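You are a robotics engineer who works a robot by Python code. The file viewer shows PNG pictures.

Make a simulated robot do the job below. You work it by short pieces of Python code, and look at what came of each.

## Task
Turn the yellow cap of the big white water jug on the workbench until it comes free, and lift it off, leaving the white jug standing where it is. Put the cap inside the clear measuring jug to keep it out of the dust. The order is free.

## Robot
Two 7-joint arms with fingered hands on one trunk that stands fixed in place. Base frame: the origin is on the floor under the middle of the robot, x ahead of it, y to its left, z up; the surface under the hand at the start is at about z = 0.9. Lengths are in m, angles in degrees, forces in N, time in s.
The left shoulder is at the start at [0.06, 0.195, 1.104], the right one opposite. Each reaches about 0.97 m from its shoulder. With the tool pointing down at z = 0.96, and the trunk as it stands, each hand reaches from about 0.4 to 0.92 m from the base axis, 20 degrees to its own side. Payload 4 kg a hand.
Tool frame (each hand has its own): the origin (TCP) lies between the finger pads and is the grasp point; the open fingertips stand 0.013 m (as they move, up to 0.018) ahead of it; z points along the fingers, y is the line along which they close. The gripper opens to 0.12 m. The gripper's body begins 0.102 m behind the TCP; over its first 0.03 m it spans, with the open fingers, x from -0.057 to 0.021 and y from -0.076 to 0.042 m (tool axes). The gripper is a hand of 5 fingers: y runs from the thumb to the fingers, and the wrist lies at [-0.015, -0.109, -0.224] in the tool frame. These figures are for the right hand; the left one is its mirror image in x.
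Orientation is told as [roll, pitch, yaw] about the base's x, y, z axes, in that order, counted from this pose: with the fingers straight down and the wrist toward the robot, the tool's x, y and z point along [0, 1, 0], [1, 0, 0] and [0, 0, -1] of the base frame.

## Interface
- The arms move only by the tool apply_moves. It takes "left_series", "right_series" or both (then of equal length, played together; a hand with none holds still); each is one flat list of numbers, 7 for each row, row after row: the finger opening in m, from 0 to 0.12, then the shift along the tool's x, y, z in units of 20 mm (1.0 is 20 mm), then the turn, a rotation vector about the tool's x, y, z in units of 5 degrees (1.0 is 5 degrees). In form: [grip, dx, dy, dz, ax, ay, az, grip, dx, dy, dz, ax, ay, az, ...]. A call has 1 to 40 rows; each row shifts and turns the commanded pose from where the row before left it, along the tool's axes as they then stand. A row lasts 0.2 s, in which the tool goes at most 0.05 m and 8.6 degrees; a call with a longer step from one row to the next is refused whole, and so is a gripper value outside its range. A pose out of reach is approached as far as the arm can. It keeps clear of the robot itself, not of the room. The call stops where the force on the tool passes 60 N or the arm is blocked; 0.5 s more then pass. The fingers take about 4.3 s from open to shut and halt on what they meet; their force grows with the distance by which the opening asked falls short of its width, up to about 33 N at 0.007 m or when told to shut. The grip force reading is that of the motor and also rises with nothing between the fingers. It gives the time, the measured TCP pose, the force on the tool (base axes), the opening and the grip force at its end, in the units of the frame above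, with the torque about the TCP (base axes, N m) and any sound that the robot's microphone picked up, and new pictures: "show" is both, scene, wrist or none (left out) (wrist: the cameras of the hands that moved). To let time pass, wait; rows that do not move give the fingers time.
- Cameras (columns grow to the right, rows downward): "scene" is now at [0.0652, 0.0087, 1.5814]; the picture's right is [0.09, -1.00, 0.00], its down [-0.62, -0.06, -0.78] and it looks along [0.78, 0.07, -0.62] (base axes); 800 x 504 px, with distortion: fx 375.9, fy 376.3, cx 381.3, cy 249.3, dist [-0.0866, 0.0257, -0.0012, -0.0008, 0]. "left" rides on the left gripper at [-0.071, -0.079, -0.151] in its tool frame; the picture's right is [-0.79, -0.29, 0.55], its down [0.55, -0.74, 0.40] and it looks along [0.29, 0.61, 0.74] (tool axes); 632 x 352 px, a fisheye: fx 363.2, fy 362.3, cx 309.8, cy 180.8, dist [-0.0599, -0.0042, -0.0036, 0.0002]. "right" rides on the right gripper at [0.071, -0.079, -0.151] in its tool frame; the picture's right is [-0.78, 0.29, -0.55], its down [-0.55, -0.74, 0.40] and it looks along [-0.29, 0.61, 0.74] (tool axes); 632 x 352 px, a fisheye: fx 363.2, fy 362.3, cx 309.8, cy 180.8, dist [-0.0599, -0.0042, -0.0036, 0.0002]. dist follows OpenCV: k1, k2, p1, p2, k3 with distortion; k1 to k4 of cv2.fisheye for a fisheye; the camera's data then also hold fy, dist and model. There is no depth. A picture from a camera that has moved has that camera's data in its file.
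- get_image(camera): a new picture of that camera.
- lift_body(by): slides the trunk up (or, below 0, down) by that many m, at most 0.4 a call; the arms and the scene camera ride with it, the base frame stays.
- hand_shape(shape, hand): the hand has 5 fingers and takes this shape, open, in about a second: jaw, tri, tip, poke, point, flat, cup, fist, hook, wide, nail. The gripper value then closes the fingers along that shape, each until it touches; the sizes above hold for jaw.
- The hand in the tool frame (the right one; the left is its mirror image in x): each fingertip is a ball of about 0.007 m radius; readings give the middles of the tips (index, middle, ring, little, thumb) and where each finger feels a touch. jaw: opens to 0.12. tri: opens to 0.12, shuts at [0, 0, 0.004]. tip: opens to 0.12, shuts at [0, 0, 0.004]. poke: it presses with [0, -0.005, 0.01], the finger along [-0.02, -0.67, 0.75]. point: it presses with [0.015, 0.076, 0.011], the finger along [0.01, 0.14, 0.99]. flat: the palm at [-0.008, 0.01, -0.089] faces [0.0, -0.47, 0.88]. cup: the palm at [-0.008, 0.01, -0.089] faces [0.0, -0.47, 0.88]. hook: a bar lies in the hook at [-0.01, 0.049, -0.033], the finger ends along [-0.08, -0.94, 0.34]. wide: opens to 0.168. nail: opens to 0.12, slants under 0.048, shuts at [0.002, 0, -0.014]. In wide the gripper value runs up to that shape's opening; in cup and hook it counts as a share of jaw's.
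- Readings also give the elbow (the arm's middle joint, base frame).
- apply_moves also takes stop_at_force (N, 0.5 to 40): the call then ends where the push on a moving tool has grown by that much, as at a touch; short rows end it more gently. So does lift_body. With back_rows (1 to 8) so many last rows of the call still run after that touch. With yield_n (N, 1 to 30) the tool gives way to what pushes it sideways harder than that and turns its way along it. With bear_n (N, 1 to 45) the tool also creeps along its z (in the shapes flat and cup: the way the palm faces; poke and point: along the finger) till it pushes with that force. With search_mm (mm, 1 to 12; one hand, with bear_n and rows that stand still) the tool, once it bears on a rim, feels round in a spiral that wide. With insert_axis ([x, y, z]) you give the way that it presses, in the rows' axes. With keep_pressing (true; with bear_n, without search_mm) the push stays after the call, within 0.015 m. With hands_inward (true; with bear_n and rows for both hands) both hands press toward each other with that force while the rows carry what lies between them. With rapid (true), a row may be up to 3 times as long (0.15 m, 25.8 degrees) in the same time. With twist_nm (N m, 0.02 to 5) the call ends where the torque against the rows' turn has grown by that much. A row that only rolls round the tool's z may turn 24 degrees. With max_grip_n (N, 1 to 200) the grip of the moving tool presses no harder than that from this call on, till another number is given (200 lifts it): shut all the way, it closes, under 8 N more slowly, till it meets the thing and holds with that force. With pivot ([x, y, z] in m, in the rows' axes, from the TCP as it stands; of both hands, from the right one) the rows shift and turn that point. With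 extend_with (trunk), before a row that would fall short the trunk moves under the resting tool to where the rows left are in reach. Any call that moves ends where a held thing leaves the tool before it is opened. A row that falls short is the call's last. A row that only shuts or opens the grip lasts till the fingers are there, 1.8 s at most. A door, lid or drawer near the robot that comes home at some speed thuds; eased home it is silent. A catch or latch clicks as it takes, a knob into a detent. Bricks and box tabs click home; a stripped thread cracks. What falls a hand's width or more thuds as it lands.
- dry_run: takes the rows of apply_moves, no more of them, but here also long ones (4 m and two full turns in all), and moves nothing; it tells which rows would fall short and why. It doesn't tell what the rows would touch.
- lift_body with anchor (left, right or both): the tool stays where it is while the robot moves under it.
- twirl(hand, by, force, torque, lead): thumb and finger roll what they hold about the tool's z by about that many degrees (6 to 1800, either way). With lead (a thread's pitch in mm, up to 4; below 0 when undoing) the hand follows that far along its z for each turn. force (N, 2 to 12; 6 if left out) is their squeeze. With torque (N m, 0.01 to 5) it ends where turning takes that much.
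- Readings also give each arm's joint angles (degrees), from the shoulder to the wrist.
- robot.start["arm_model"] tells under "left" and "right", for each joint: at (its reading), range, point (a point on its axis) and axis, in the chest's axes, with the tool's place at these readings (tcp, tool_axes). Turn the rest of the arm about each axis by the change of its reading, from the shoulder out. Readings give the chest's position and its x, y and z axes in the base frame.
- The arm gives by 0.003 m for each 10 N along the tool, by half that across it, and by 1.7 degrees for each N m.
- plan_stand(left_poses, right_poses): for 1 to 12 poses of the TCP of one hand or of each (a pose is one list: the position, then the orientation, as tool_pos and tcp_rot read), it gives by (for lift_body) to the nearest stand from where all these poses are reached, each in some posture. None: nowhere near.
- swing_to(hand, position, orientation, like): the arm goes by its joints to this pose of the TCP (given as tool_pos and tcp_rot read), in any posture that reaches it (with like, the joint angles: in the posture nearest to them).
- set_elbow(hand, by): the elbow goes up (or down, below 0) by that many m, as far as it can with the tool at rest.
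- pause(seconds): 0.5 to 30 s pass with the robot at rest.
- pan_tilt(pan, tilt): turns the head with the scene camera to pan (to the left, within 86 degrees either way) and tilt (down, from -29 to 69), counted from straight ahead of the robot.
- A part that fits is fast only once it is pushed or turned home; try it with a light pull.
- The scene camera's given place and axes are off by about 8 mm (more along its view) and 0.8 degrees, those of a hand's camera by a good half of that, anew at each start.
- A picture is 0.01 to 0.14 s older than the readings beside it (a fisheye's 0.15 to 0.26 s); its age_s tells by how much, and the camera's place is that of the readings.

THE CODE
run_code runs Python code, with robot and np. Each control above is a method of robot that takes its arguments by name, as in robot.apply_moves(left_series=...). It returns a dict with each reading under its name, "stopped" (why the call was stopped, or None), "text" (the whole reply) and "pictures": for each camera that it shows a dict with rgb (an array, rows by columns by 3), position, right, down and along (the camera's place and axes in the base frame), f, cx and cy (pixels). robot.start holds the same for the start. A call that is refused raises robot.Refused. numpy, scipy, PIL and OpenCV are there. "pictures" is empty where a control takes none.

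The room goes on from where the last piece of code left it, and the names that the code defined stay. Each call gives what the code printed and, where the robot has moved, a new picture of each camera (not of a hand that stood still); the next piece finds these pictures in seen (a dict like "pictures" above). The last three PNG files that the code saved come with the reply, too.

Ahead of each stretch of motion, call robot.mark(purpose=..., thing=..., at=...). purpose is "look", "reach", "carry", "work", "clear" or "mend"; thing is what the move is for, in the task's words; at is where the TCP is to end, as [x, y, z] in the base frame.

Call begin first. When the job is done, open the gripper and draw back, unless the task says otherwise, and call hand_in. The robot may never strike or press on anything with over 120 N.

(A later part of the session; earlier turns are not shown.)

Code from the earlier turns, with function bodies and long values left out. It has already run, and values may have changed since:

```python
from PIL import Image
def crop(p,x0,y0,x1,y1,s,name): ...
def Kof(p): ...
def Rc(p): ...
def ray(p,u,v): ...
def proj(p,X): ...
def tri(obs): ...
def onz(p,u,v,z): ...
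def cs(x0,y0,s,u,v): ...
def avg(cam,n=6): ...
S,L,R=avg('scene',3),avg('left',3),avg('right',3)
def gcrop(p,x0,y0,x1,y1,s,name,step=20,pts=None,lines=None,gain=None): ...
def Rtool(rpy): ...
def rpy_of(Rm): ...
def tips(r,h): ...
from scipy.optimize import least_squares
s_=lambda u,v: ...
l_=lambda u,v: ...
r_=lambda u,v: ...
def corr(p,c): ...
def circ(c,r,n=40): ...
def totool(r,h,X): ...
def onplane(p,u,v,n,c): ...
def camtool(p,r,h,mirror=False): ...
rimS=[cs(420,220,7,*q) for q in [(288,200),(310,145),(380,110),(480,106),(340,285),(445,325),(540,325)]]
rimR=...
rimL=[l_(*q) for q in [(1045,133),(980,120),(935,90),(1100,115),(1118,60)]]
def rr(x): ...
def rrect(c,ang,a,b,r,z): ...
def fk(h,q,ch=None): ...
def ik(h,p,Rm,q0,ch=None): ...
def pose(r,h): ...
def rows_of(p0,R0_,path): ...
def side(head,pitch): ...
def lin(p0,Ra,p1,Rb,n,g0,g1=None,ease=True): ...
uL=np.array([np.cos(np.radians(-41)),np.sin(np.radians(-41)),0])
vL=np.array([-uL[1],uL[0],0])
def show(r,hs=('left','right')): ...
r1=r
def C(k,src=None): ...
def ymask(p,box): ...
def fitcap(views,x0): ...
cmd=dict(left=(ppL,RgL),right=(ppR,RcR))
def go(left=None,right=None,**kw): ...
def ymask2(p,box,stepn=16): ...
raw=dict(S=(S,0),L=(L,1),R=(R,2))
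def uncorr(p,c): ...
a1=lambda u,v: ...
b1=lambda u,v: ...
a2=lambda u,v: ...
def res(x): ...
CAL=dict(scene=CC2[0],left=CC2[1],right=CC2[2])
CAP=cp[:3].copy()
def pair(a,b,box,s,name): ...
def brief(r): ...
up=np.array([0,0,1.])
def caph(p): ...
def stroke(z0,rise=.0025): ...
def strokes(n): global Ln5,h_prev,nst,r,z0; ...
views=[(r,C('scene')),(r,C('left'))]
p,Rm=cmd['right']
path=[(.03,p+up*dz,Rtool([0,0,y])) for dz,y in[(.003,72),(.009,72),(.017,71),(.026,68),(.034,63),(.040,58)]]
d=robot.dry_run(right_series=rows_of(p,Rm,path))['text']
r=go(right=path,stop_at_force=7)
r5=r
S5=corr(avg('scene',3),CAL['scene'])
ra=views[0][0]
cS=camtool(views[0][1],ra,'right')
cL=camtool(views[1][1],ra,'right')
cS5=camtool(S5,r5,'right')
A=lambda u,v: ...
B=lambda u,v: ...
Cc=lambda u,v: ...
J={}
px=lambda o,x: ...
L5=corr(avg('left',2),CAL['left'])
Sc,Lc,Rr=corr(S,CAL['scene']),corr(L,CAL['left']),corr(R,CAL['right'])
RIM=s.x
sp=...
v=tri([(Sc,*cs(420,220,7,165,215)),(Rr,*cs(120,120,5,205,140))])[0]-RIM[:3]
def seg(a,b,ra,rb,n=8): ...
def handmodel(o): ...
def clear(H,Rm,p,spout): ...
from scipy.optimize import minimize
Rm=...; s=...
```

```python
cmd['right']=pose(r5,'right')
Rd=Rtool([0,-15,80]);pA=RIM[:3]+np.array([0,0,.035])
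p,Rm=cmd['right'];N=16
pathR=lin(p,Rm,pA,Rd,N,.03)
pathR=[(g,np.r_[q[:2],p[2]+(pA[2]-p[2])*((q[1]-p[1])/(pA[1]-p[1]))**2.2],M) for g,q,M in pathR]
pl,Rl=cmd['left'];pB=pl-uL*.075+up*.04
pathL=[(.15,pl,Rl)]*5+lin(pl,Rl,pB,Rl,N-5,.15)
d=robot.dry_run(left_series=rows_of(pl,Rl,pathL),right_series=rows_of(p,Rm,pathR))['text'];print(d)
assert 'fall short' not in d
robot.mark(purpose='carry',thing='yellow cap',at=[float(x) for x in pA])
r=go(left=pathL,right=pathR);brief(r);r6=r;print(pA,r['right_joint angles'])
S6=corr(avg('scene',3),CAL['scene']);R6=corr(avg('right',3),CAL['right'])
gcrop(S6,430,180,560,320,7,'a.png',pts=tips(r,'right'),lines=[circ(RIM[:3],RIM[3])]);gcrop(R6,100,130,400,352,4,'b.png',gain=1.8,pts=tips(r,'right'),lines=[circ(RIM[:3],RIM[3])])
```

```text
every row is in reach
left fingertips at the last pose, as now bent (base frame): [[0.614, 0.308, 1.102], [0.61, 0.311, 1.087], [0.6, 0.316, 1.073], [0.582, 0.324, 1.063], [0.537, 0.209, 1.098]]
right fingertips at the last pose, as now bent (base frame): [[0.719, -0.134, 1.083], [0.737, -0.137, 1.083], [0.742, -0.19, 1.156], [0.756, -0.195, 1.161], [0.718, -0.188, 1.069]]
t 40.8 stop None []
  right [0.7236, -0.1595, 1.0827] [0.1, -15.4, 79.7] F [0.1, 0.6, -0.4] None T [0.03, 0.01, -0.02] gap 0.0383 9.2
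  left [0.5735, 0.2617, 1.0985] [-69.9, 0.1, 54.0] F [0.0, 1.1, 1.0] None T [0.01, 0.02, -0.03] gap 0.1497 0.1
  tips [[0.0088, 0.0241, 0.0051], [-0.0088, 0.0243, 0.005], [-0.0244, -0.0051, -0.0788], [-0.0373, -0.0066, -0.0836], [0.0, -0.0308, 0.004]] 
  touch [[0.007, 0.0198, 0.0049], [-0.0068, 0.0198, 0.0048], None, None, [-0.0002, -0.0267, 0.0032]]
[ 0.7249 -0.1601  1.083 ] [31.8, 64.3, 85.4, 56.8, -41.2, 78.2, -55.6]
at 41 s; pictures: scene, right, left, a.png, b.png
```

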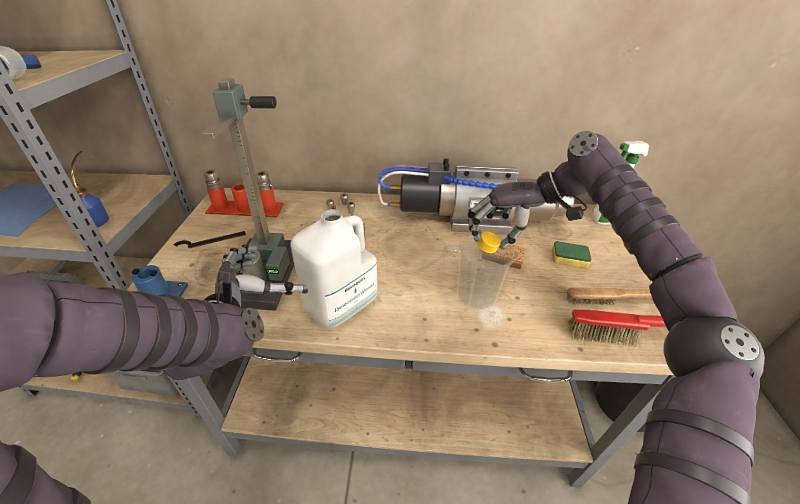

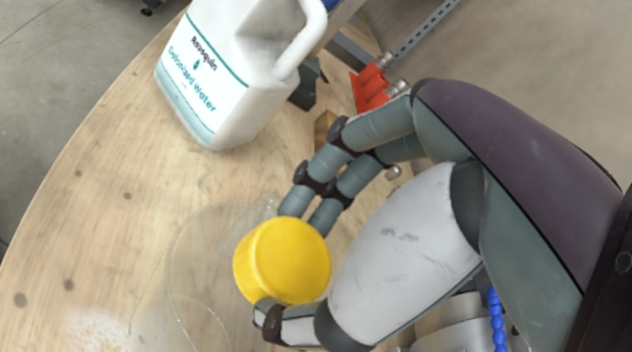

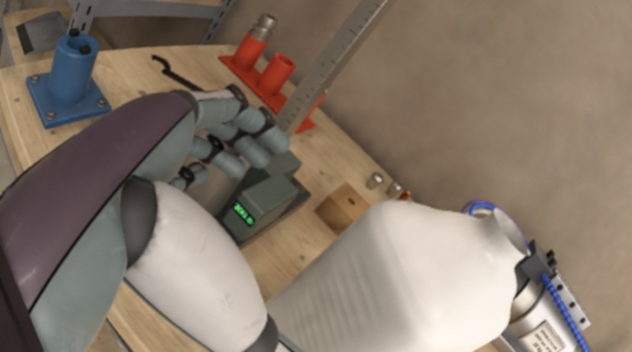

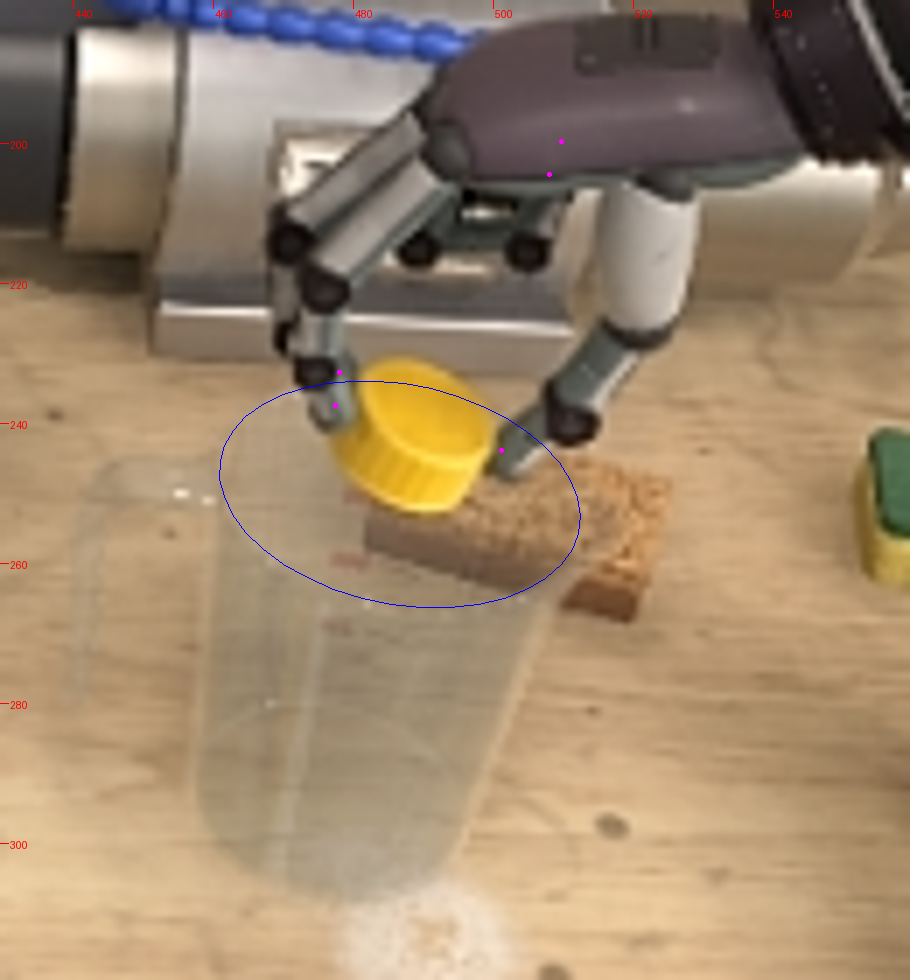

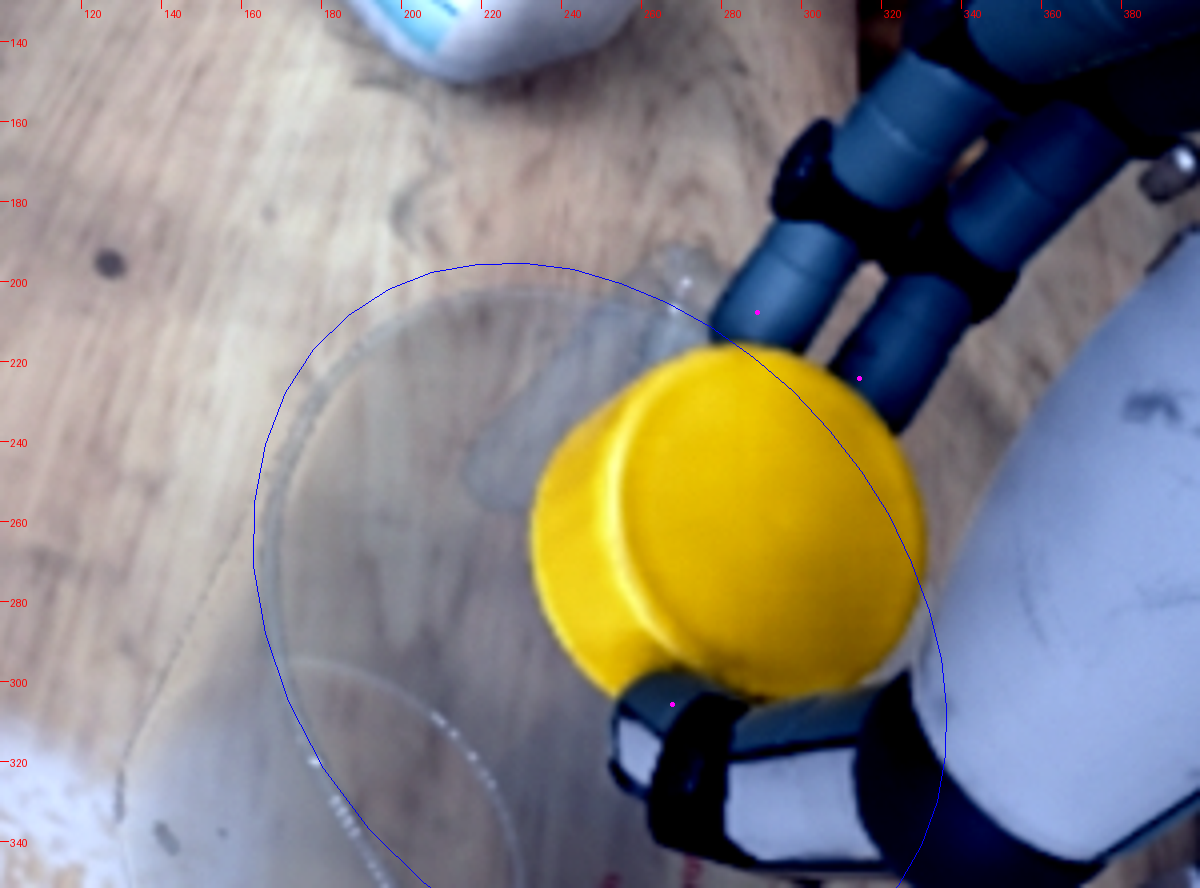

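```python
rim6=[cs(100,130,4,*q) for q in [(600,293),(500,290),(420,308),(355,350),(295,440),(272,550),(283,660),(316,763),(345,820)]]
def rr2(x): return [w*(np.linalg.norm(onz(p,*q,x[2])[:2]-x[:2])-x[3]) for p,Q,w in((Sc,rimS[:-1],.6),(Rr,rimR,1),(Lc,rimL[:3],.5),(R6,rim6,1.5)) for q in Q]
s=least_squares(rr2,RIM);print(s.x,s.fun.round(4));RIM2=s.x
c6=camtool(S6,r6,'right');D=lambda u,v:(c6,*cs(430,180,7,u-2,v-1))
for nm,o in dict(iPIP=[D(324,291),Cc(248,64)],mPIP=[D(290,242),Cc(195,70)],iDIP=[D(314,374),Cc(165,280)],mDIP=[D(292,338),Cc(143,300)],thIP=[D(575,426),Cc(636,725)],thMCP=[D(640,326),B(549,608)],rPIP=[D(417,249),Cc(424,290)]).items(): print(nm,tri(o))
print(px(D(640,326),0),px(D(678,322),0))
H=handmodel(0);pR,RR=pose(r6,'right')
gcrop(S6,430,180,560,320,7,'a.png',pts=H[:,:3]@RR.T+pR,lines=[circ(RIM2[:3],RIM2[3])]);gcrop(R6,100,60,480,352,3,'b.png',pts=H[:,:3]@RR.T+pR,lines=[circ(RIM2[:3],RIM2[3])])
print([(round(np.degrees(np.arctan2(v[1],v[0]))),round(float(np.linalg.norm(v)),4)) for v in [onz(Rr,*cs(120,120,5,*q),RIM2[2])[:2]-RIM2[:2] for q in [(455,540),(540,540),(590,535),(635,528),(668,515),(682,470),(680,400),(660,330),(625,260)]]])
```

```text
[ 0.7286 -0.161   1.0442  0.0579] [ 0.0001 -0.     -0.0001  0.0007  0.0012  0.      0.0005 -0.0002 -0.0003
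  0.0002 -0.0011  0.0013  0.0021  0.0013  0.0011 -0.0004 -0.002  -0.0026
  0.0017 -0.0006 -0.0006 -0.0009 -0.0016 -0.0015 -0.0011  0.0005  0.0017]
iPIP (array([ 0.0211,  0.0477, -0.0405]), [0.0001, 0.0001])
mPIP (array([ 0.0004,  0.0604, -0.0386]), [0.0005, 0.0005])
iDIP (array([ 0.0202,  0.0381, -0.0108]), [0.0, 0.0])
mDIP (array([-0.    ,  0.0452, -0.0067]), [0.0003, 0.0003])
thIP (array([ 0.01  , -0.042 , -0.0212]), [0.0003, 0.0003])
thMCP (array([ 0.0016, -0.0446, -0.059 ]), [0.0016, 0.0016])
rPIP (array([-0.0201,  0.0204, -0.0406]), [0.0001, 0.0001])
[ 0.     -0.0455 -0.0562] [ 0.     -0.0546 -0.0623]
[(-159, 0.059), (-135, 0.0587), (-122, 0.062), (-110, 0.0674), (-102, 0.0715), (-90, 0.0682), (-72, 0.0618), (-52, 0.0566), (-28, 0.0547)]
at 41 s; pictures: a.png, b.png
```

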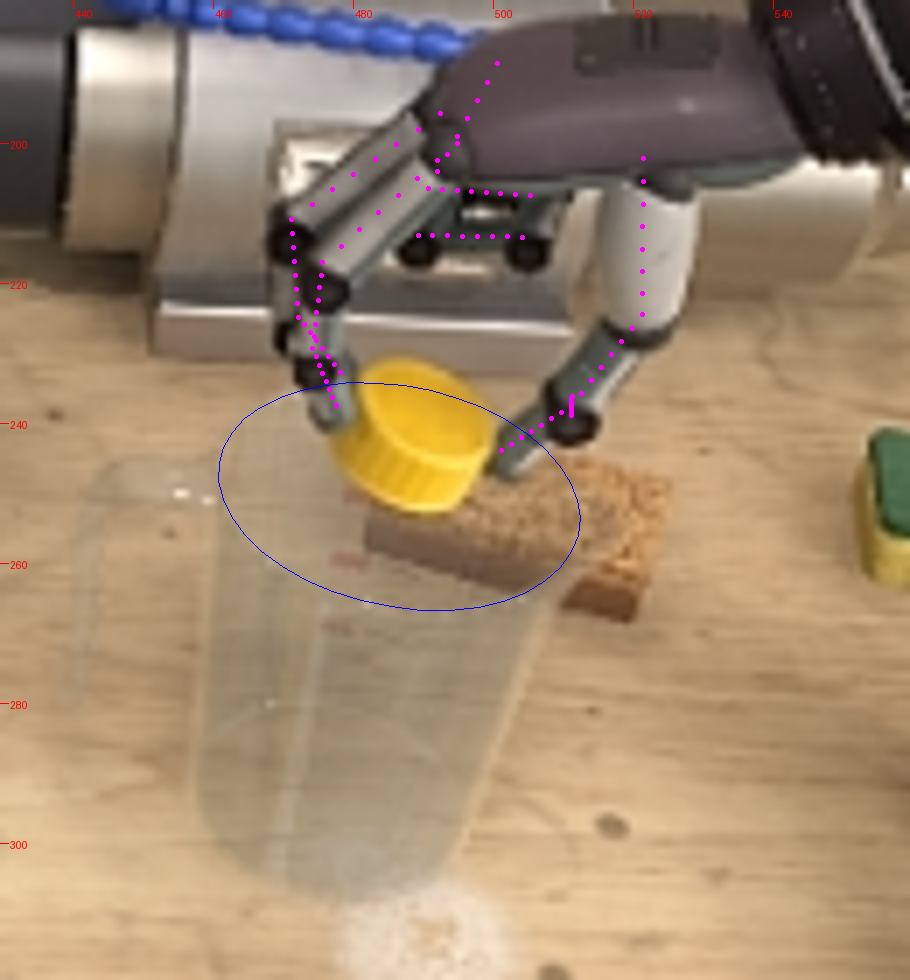

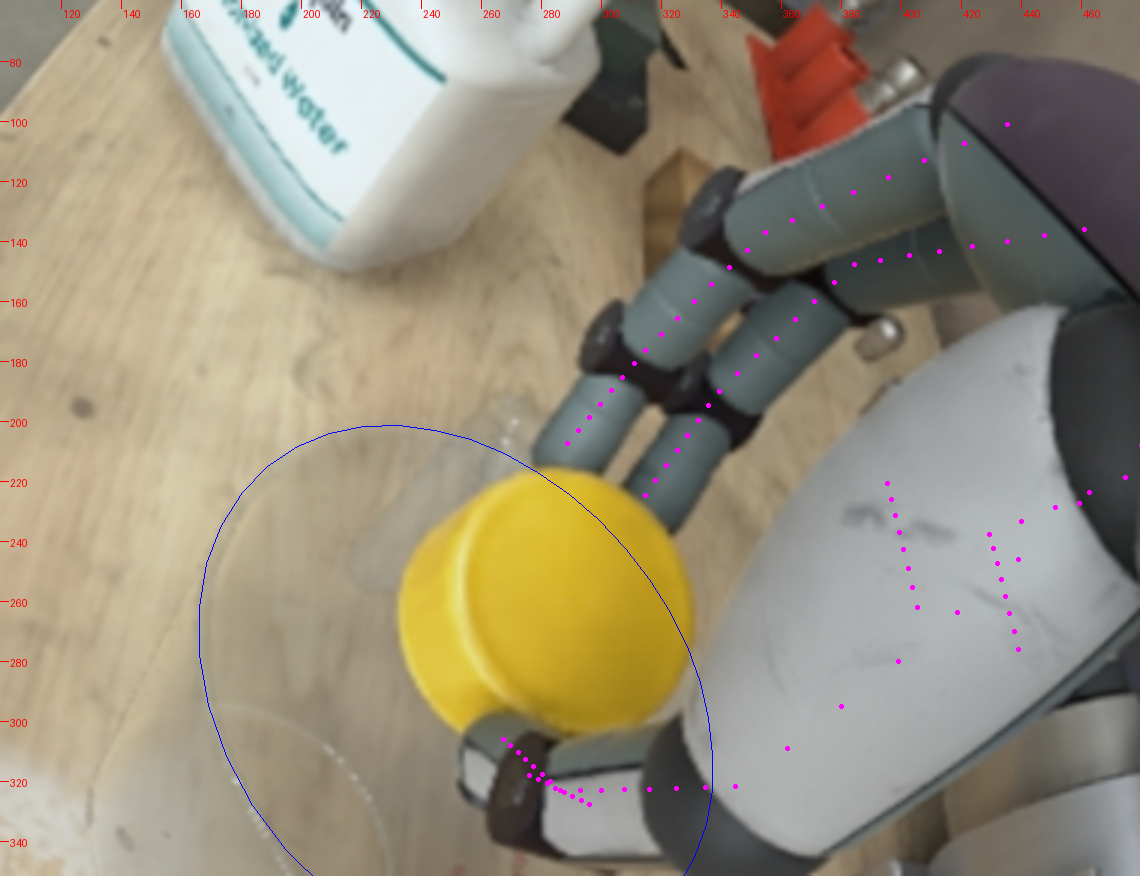

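```python
Rd=Rtool([0,-15,79.5]);sdir=np.array([np.cos(np.radians(79.5)),np.sin(np.radians(79.5)),0]);ldir=np.array([-sdir[1],sdir[0],0])
cmd['right']=((pA+pR)/2,cmd['right'][1])
c0=RIM2[:3]+ldir*.001
way=[(.002,.032),(.003,.022),(.003,.012),(.003,.002),(.003,-.006),(.002,-.013),(.001,-.019),(0,-.024),(-.001,-.027)]
path=[(.03,c0+sdir*s_o+up*h,Rd) for s_o,h in way]
Hh=handmodel(0)
print([round(float(clear(Hh,Rtool([0,-15,0]),np.array([s_o,.001,h]),.012).min())-.001,4) for s_o,h in way])
robot.mark(purpose='carry',thing='yellow cap',at=[float(x) for x in path[-1][1]])
r=go(right=path,stop_at_force=2.0);brief(r);r7=r;print(path[-1][1])
S7=corr(avg('scene',3),CAL['scene']);R7=corr(avg('right',3),CAL['right'])
pair(S6,S7,(430,200,540,320),7,'a.png');gcrop(R7,100,60,480,352,3,'b.png',lines=[circ(RIM2[:3],RIM2[3])])
```

```text
[0.0357, 0.0279, 0.0215, 0.0148, 0.0094, 0.006, 0.0054, 0.0048, 0.0027]
t 44.1 stop None []
  right [0.7266, -0.1625, 1.0162] [0.0, -15.4, 79.4] F [-0.2, -0.4, -0.1] None T [0.03, -0.01, -0.01] gap 0.0379 9.1
  left [0.5734, 0.2618, 1.0984] [-69.9, 0.1, 54.0] F [0.2, 0.1, 0.3] None T [0.02, 0.0, -0.02] gap 0.1497 0.1
  tips [[0.0082, 0.0235, 0.0051], [-0.0097, 0.0244, 0.0049], [-0.0244, -0.0051, -0.0788], [-0.0373, -0.0066, -0.0836], [0.0, -0.0308, 0.004]] 
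  touch [[0.0058, 0.02, 0.0047], [-0.0066, 0.0198, 0.0048], None, None, [0.0, -0.0251, 0.0035]]
[ 0.7274 -0.1618  1.0172]
at 44 s; pictures: scene, right, a.png, b.png
```

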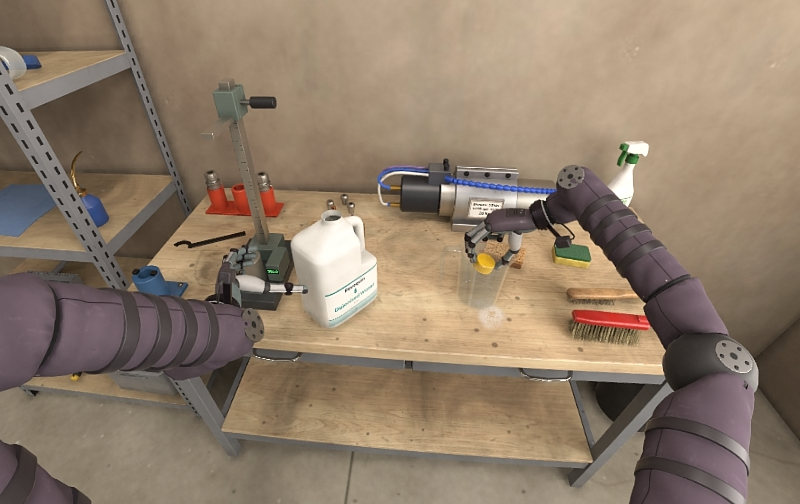

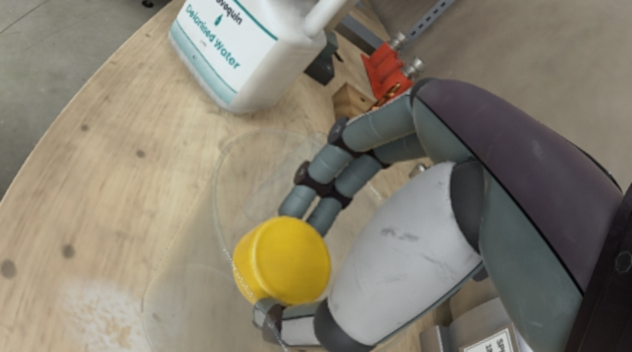

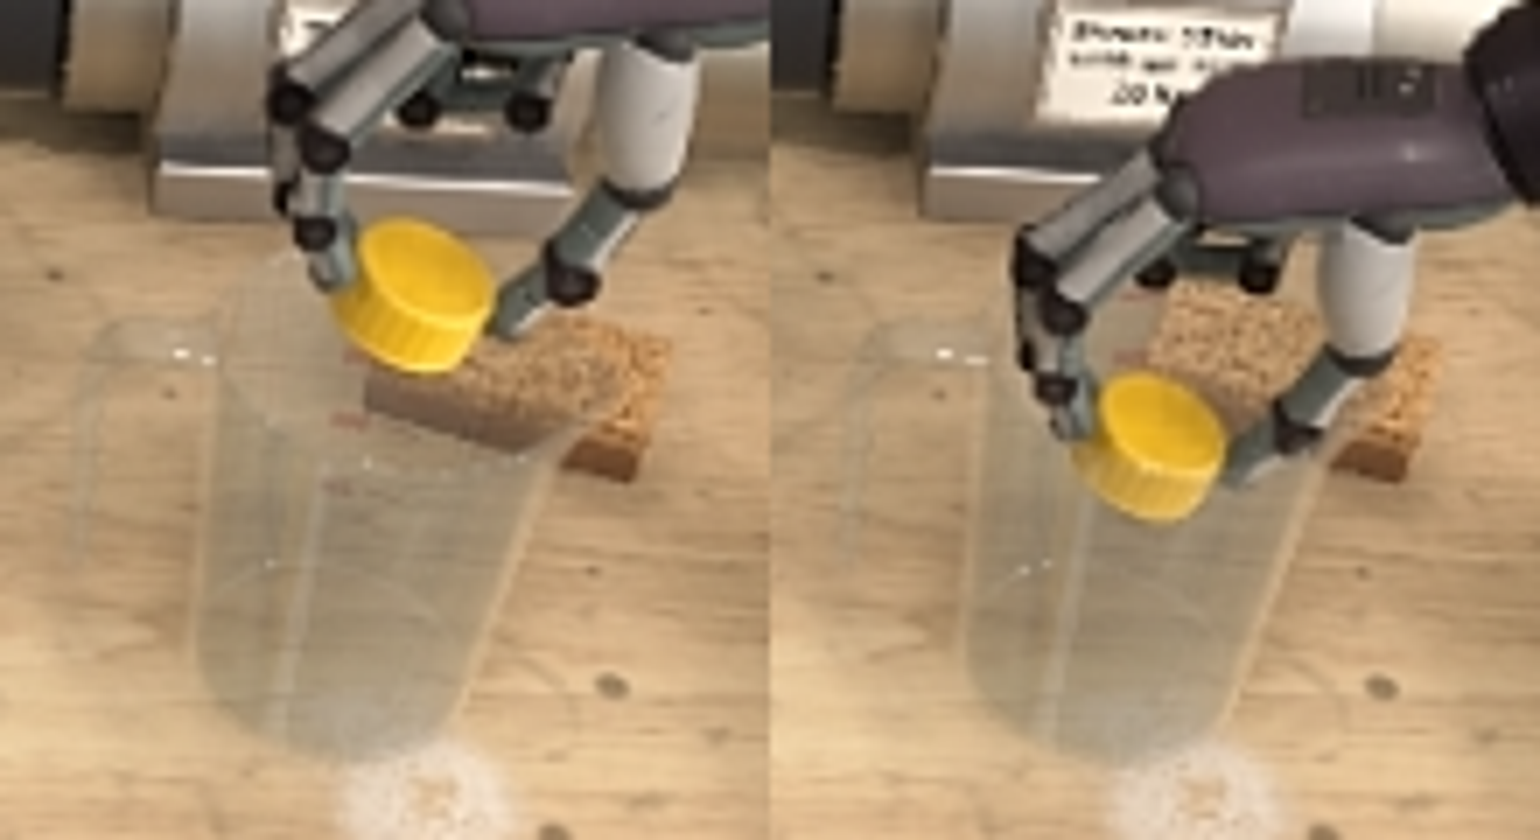

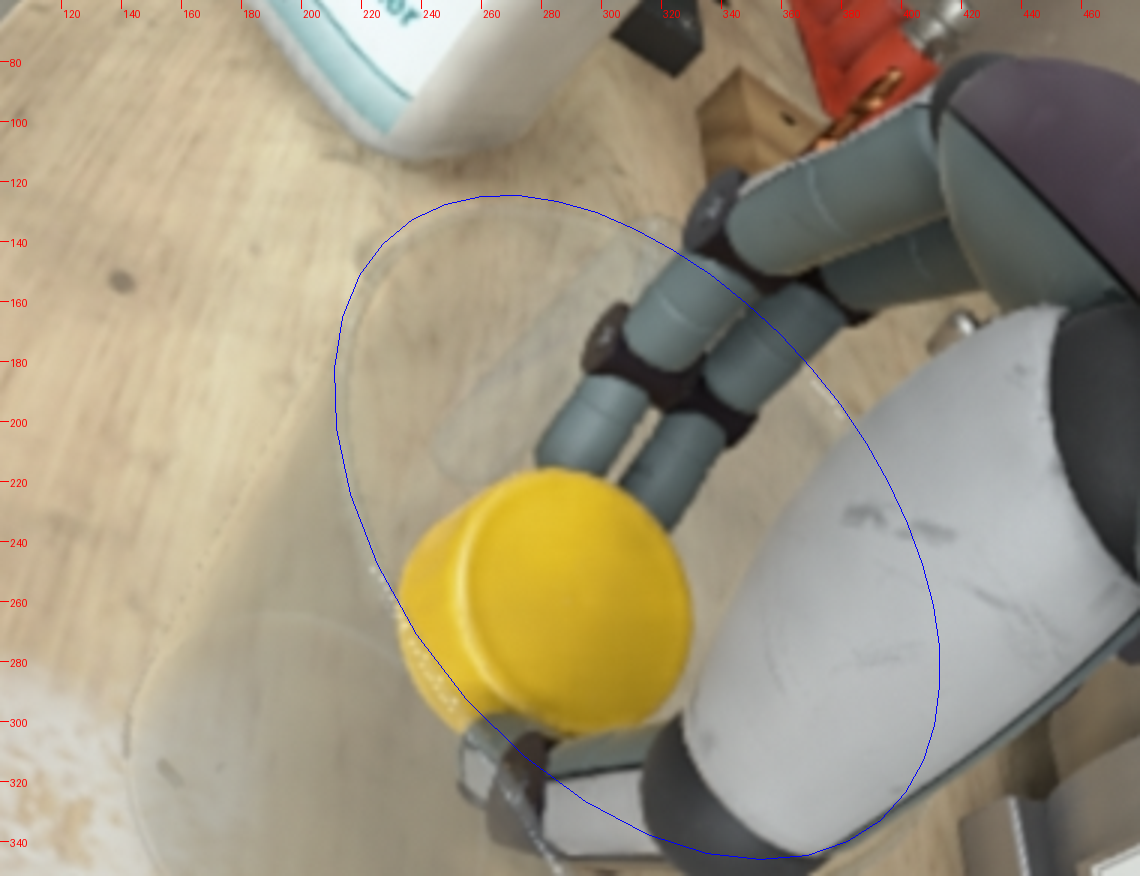

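```python
p,Rm=cmd['right']
robot.mark(purpose='clear',thing='yellow cap',at=[float(x) for x in p])
r=go(right=[(.045,p,Rm),(.049,p,Rm),(.049,p,Rm)]);print(r['text'])
S8=corr(avg('scene',3),CAL['scene']);R8=corr(avg('right',2),CAL['right'])
pair(S7,S8,(430,200,540,320),7,'a.png')
```

```text
clock: 45.5
left_tool_pos: [0.5734, 0.2618, 1.0984]
left_tcp_rot: [-69.9, 0.1, 54.0]
left_force: [-0.7, 0.7, 0.2]
left_mean force: [-0.16, -0.06, 0.22]
left_torque: [0.02, 0.01, -0.03]
left_finger_gap: 0.1497
left_gripper_force: 0.0
left_shape: wide
left_fingertips: [[-0.0054, 0.0821, -0.0042], [0.0112, 0.0822, -0.0044], [0.0285, 0.0827, -0.0088], [0.0455, 0.0816, -0.0267], [0.0008, -0.0821, -0.0084]]
left_joint angles: [15.0, 0.0, 11.7, 142.4, 7.4, -38.6, 52.4]
left_elbow: [0.0984, 0.316, 1.4366]
right_tool_pos: [0.7266, -0.1626, 1.0161]
right_tcp_rot: [0.0, -15.5, 79.4]
right_force: [-0.5, -0.3, -0.6]
right_mean force: [0.17, -0.06, -0.27]
right_torque: [0.0, -0.01, 0.02]
right_finger_gap: 0.0496
right_gripper_force: 0.0
right_shape: tri
right_fingertips: [[0.0085, 0.0325, 0.0045], [-0.0095, 0.0317, 0.0054], [-0.0236, -0.01, -0.0663], [-0.0389, -0.0107, -0.0736], [-0.0003, -0.032, 0.0038]]
right_joint angles: [35.4, 68.7, 83.6, 61.9, -43.2, 72.9, -57.7]
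right_elbow: [0.3513, -0.3869, 1.1668]
right joints allow a turn about the tool's z of: [200.0, -20.0]
trunk travel left (down, up): [-0.526, 0.064]
chest position: [0.002, 0.0006, 1.1036]
chest axes: [[1.0, 0.0, -0.0021], [0.0, 1.0, 0.0001], [0.0021, -0.0001, 1.0]]
head pan, tilt: [5.1, 38.4]
heard: thud
at 46 s; pictures: scene, right, a.png
```

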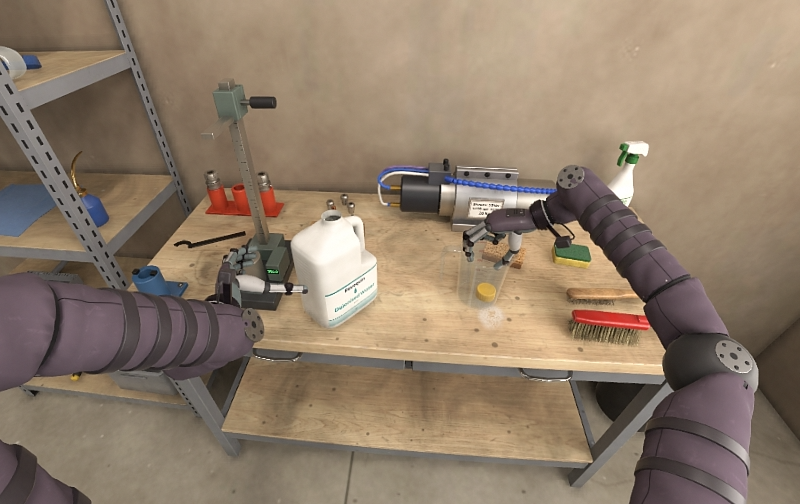

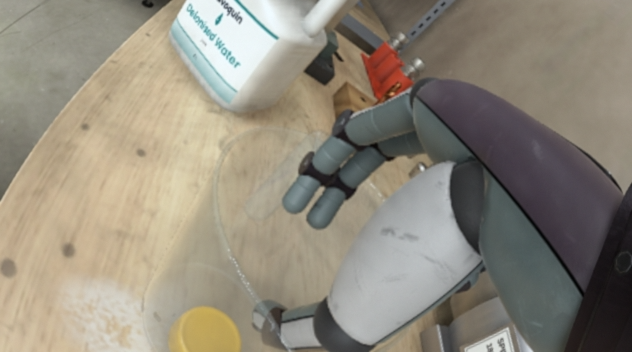

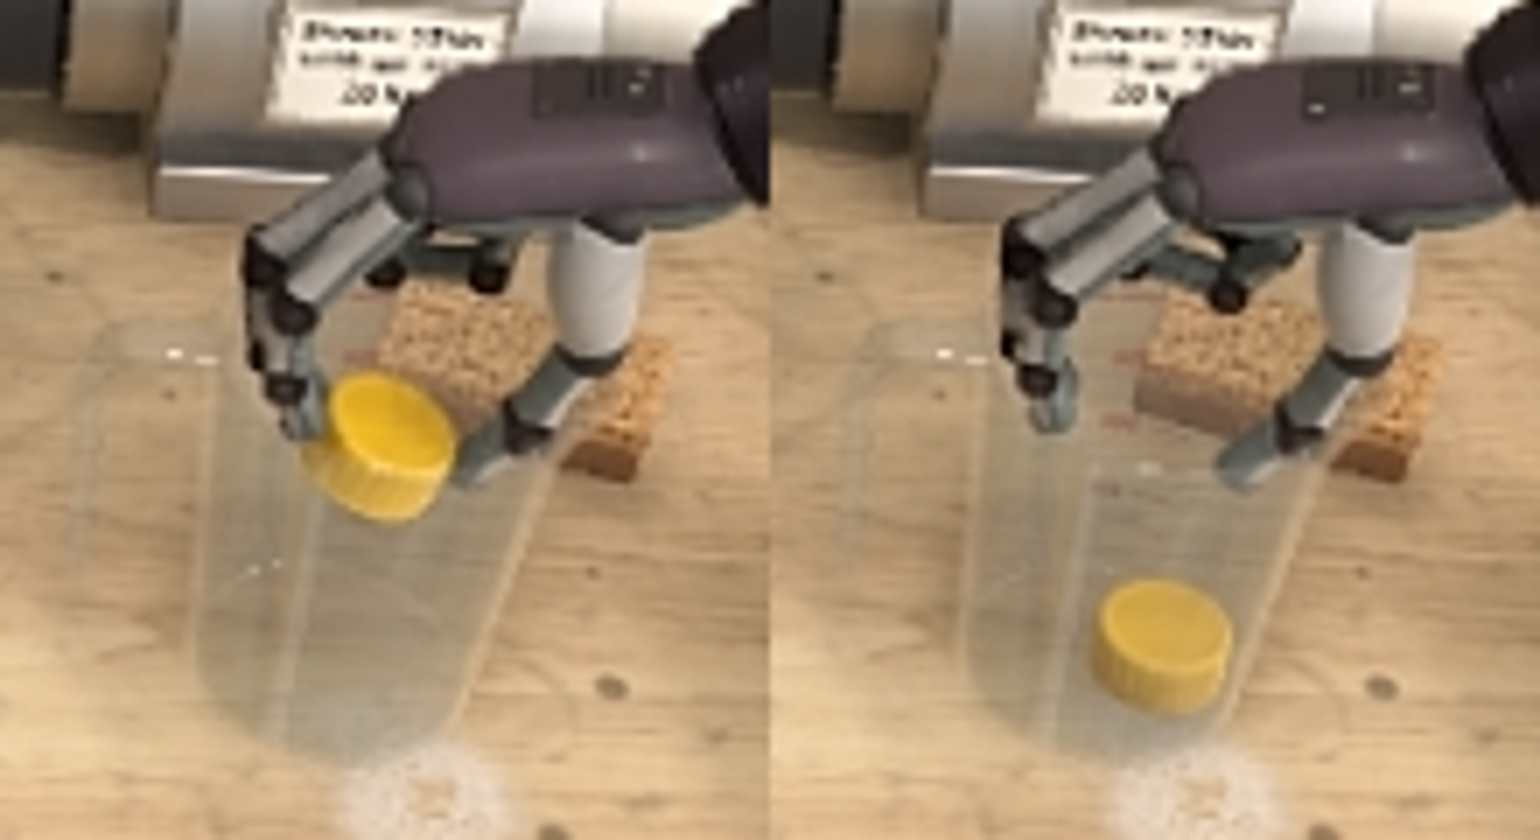

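```python
p,Rm=cmd['right']
way=[(.049,0,.006),(.049,0,.018),(.049,0,.034),(.049,-.003,.054),(.05,-.012,.076),(.06,-.028,.098),(.075,-.05,.118),(.09,-.074,.134),(.105,-.095,.146),(.12,-.11,.153),(.12,-.117,.156)]
path=[(g,p+np.array([dx,dx*.3,dz]),Rm) for g,dx,dz in way]
d=robot.dry_run(right_series=rows_of(p,Rm,path))['text'];print(d)
assert 'fall short' not in d
robot.mark(purpose='clear',thing='clear measuring jug',at=[float(x) for x in path[-1][1]])
r=go(right=path);brief(r);print(r.get('left_touch'))
S9=corr(avg('scene',3),CAL['scene'])
im=np.concatenate([S['rgb'][170:350,190:610],S9['rgb'][170:350,190:610]],0);Image.fromarray(im).resize((1260,1080),Image.BICUBIC).save('a.png')
print([np.array([(t-CAP)@uL,(t-CAP)@vL,t[2]]) for t in tips(r,'left')])
```

```text
every row is in reach
right fingertips at the last pose, as now bent (base frame): [[0.606, -0.163, 1.175], [0.624, -0.167, 1.175], [0.628, -0.228, 1.232], [0.641, -0.234, 1.24], [0.604, -0.226, 1.159]]
t 48.3 stop None []
  right [0.6099, -0.1968, 1.1698] [-0.1, -15.3, 79.2] F [0.1, -0.7, 0.0] None T [0.02, -0.02, -0.03] gap 0.1198 0.1
  left [0.5735, 0.2613, 1.0987] [-69.8, 0.1, 54.0] F [0.0, -0.1, 1.1] None T [-0.01, -0.01, -0.02] gap 0.1497 0.1
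  tips [[0.0088, 0.0671, 0.0052], [-0.0083, 0.0667, 0.0047], [-0.0237, -0.0108, -0.0658], [-0.0389, -0.0107, -0.0736], [-0.0003, -0.0668, 0.0011]] 
  touch None
None
[array([-0.143 ,  0.0805,  1.1051]), array([-0.1489,  0.08  ,  1.0896]), array([-0.159 ,  0.0796,  1.0748]), array([-0.1815,  0.0765,  1.0651]), array([-0.1347, -0.0836,  1.101 ])]
at 48 s; pictures: scene, right, a.png
```

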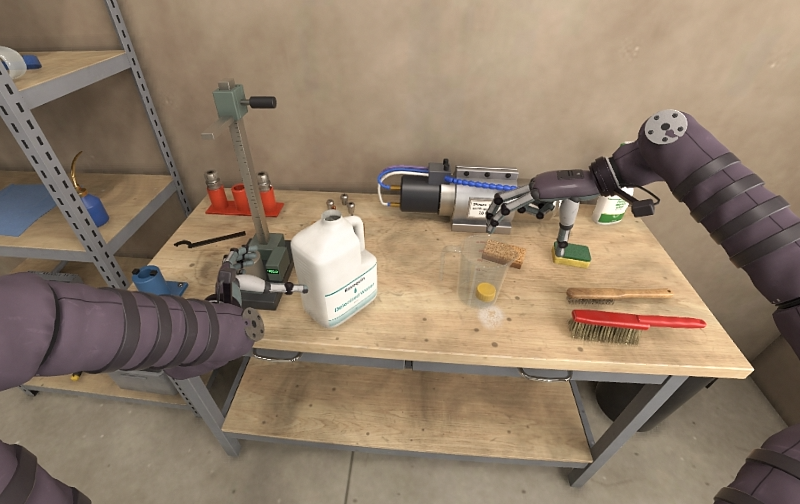

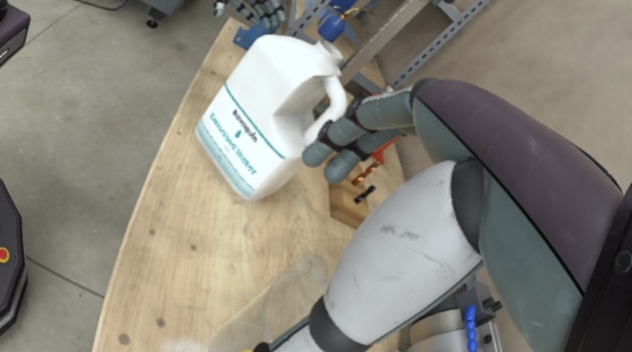

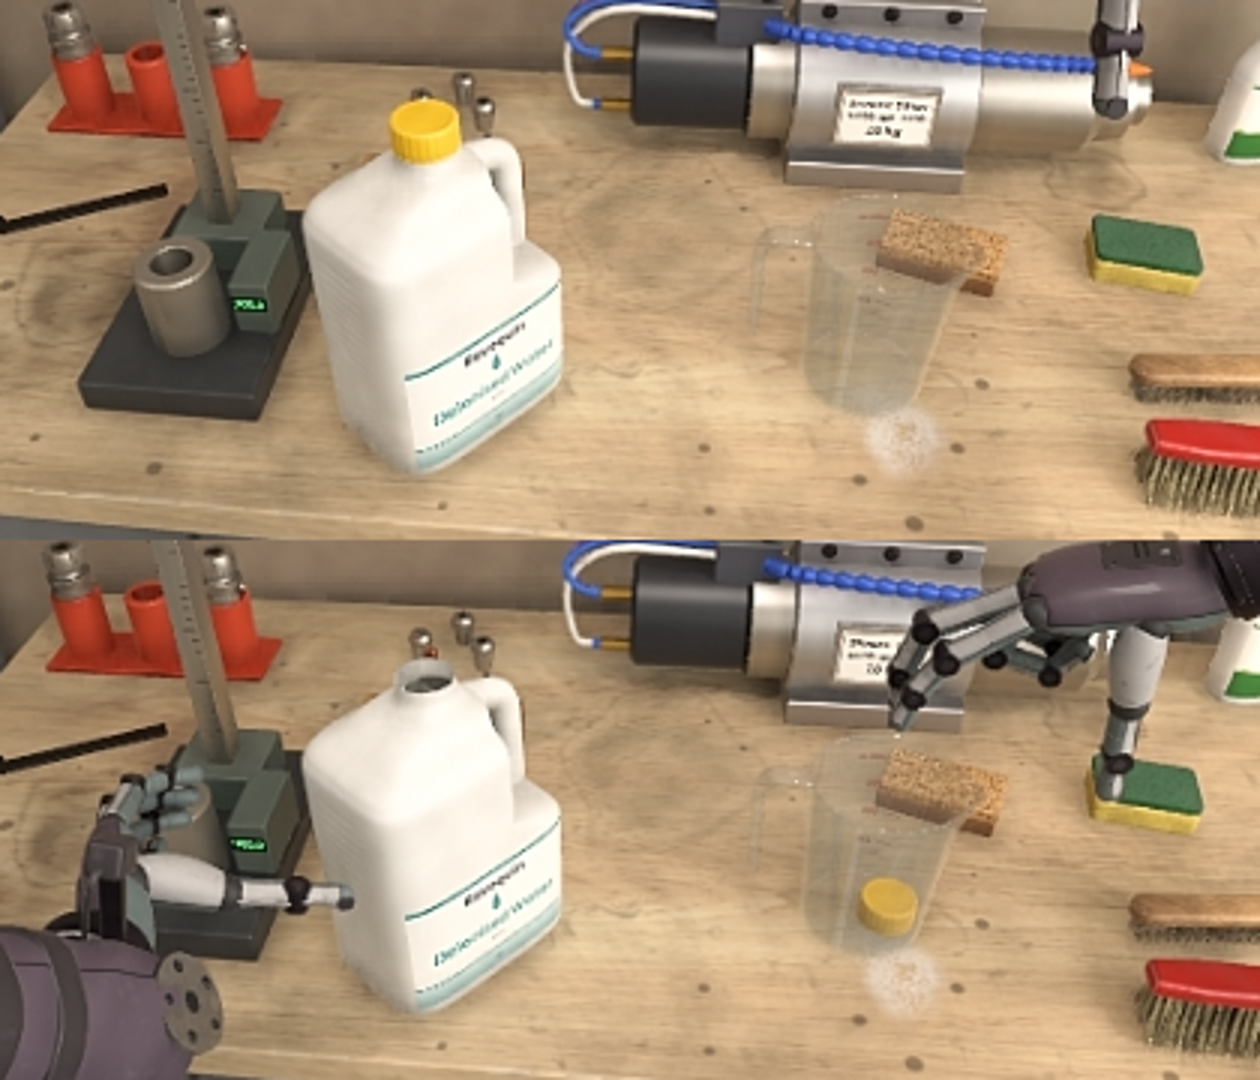

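Request:
hand_in()

```text
Handed in.
```

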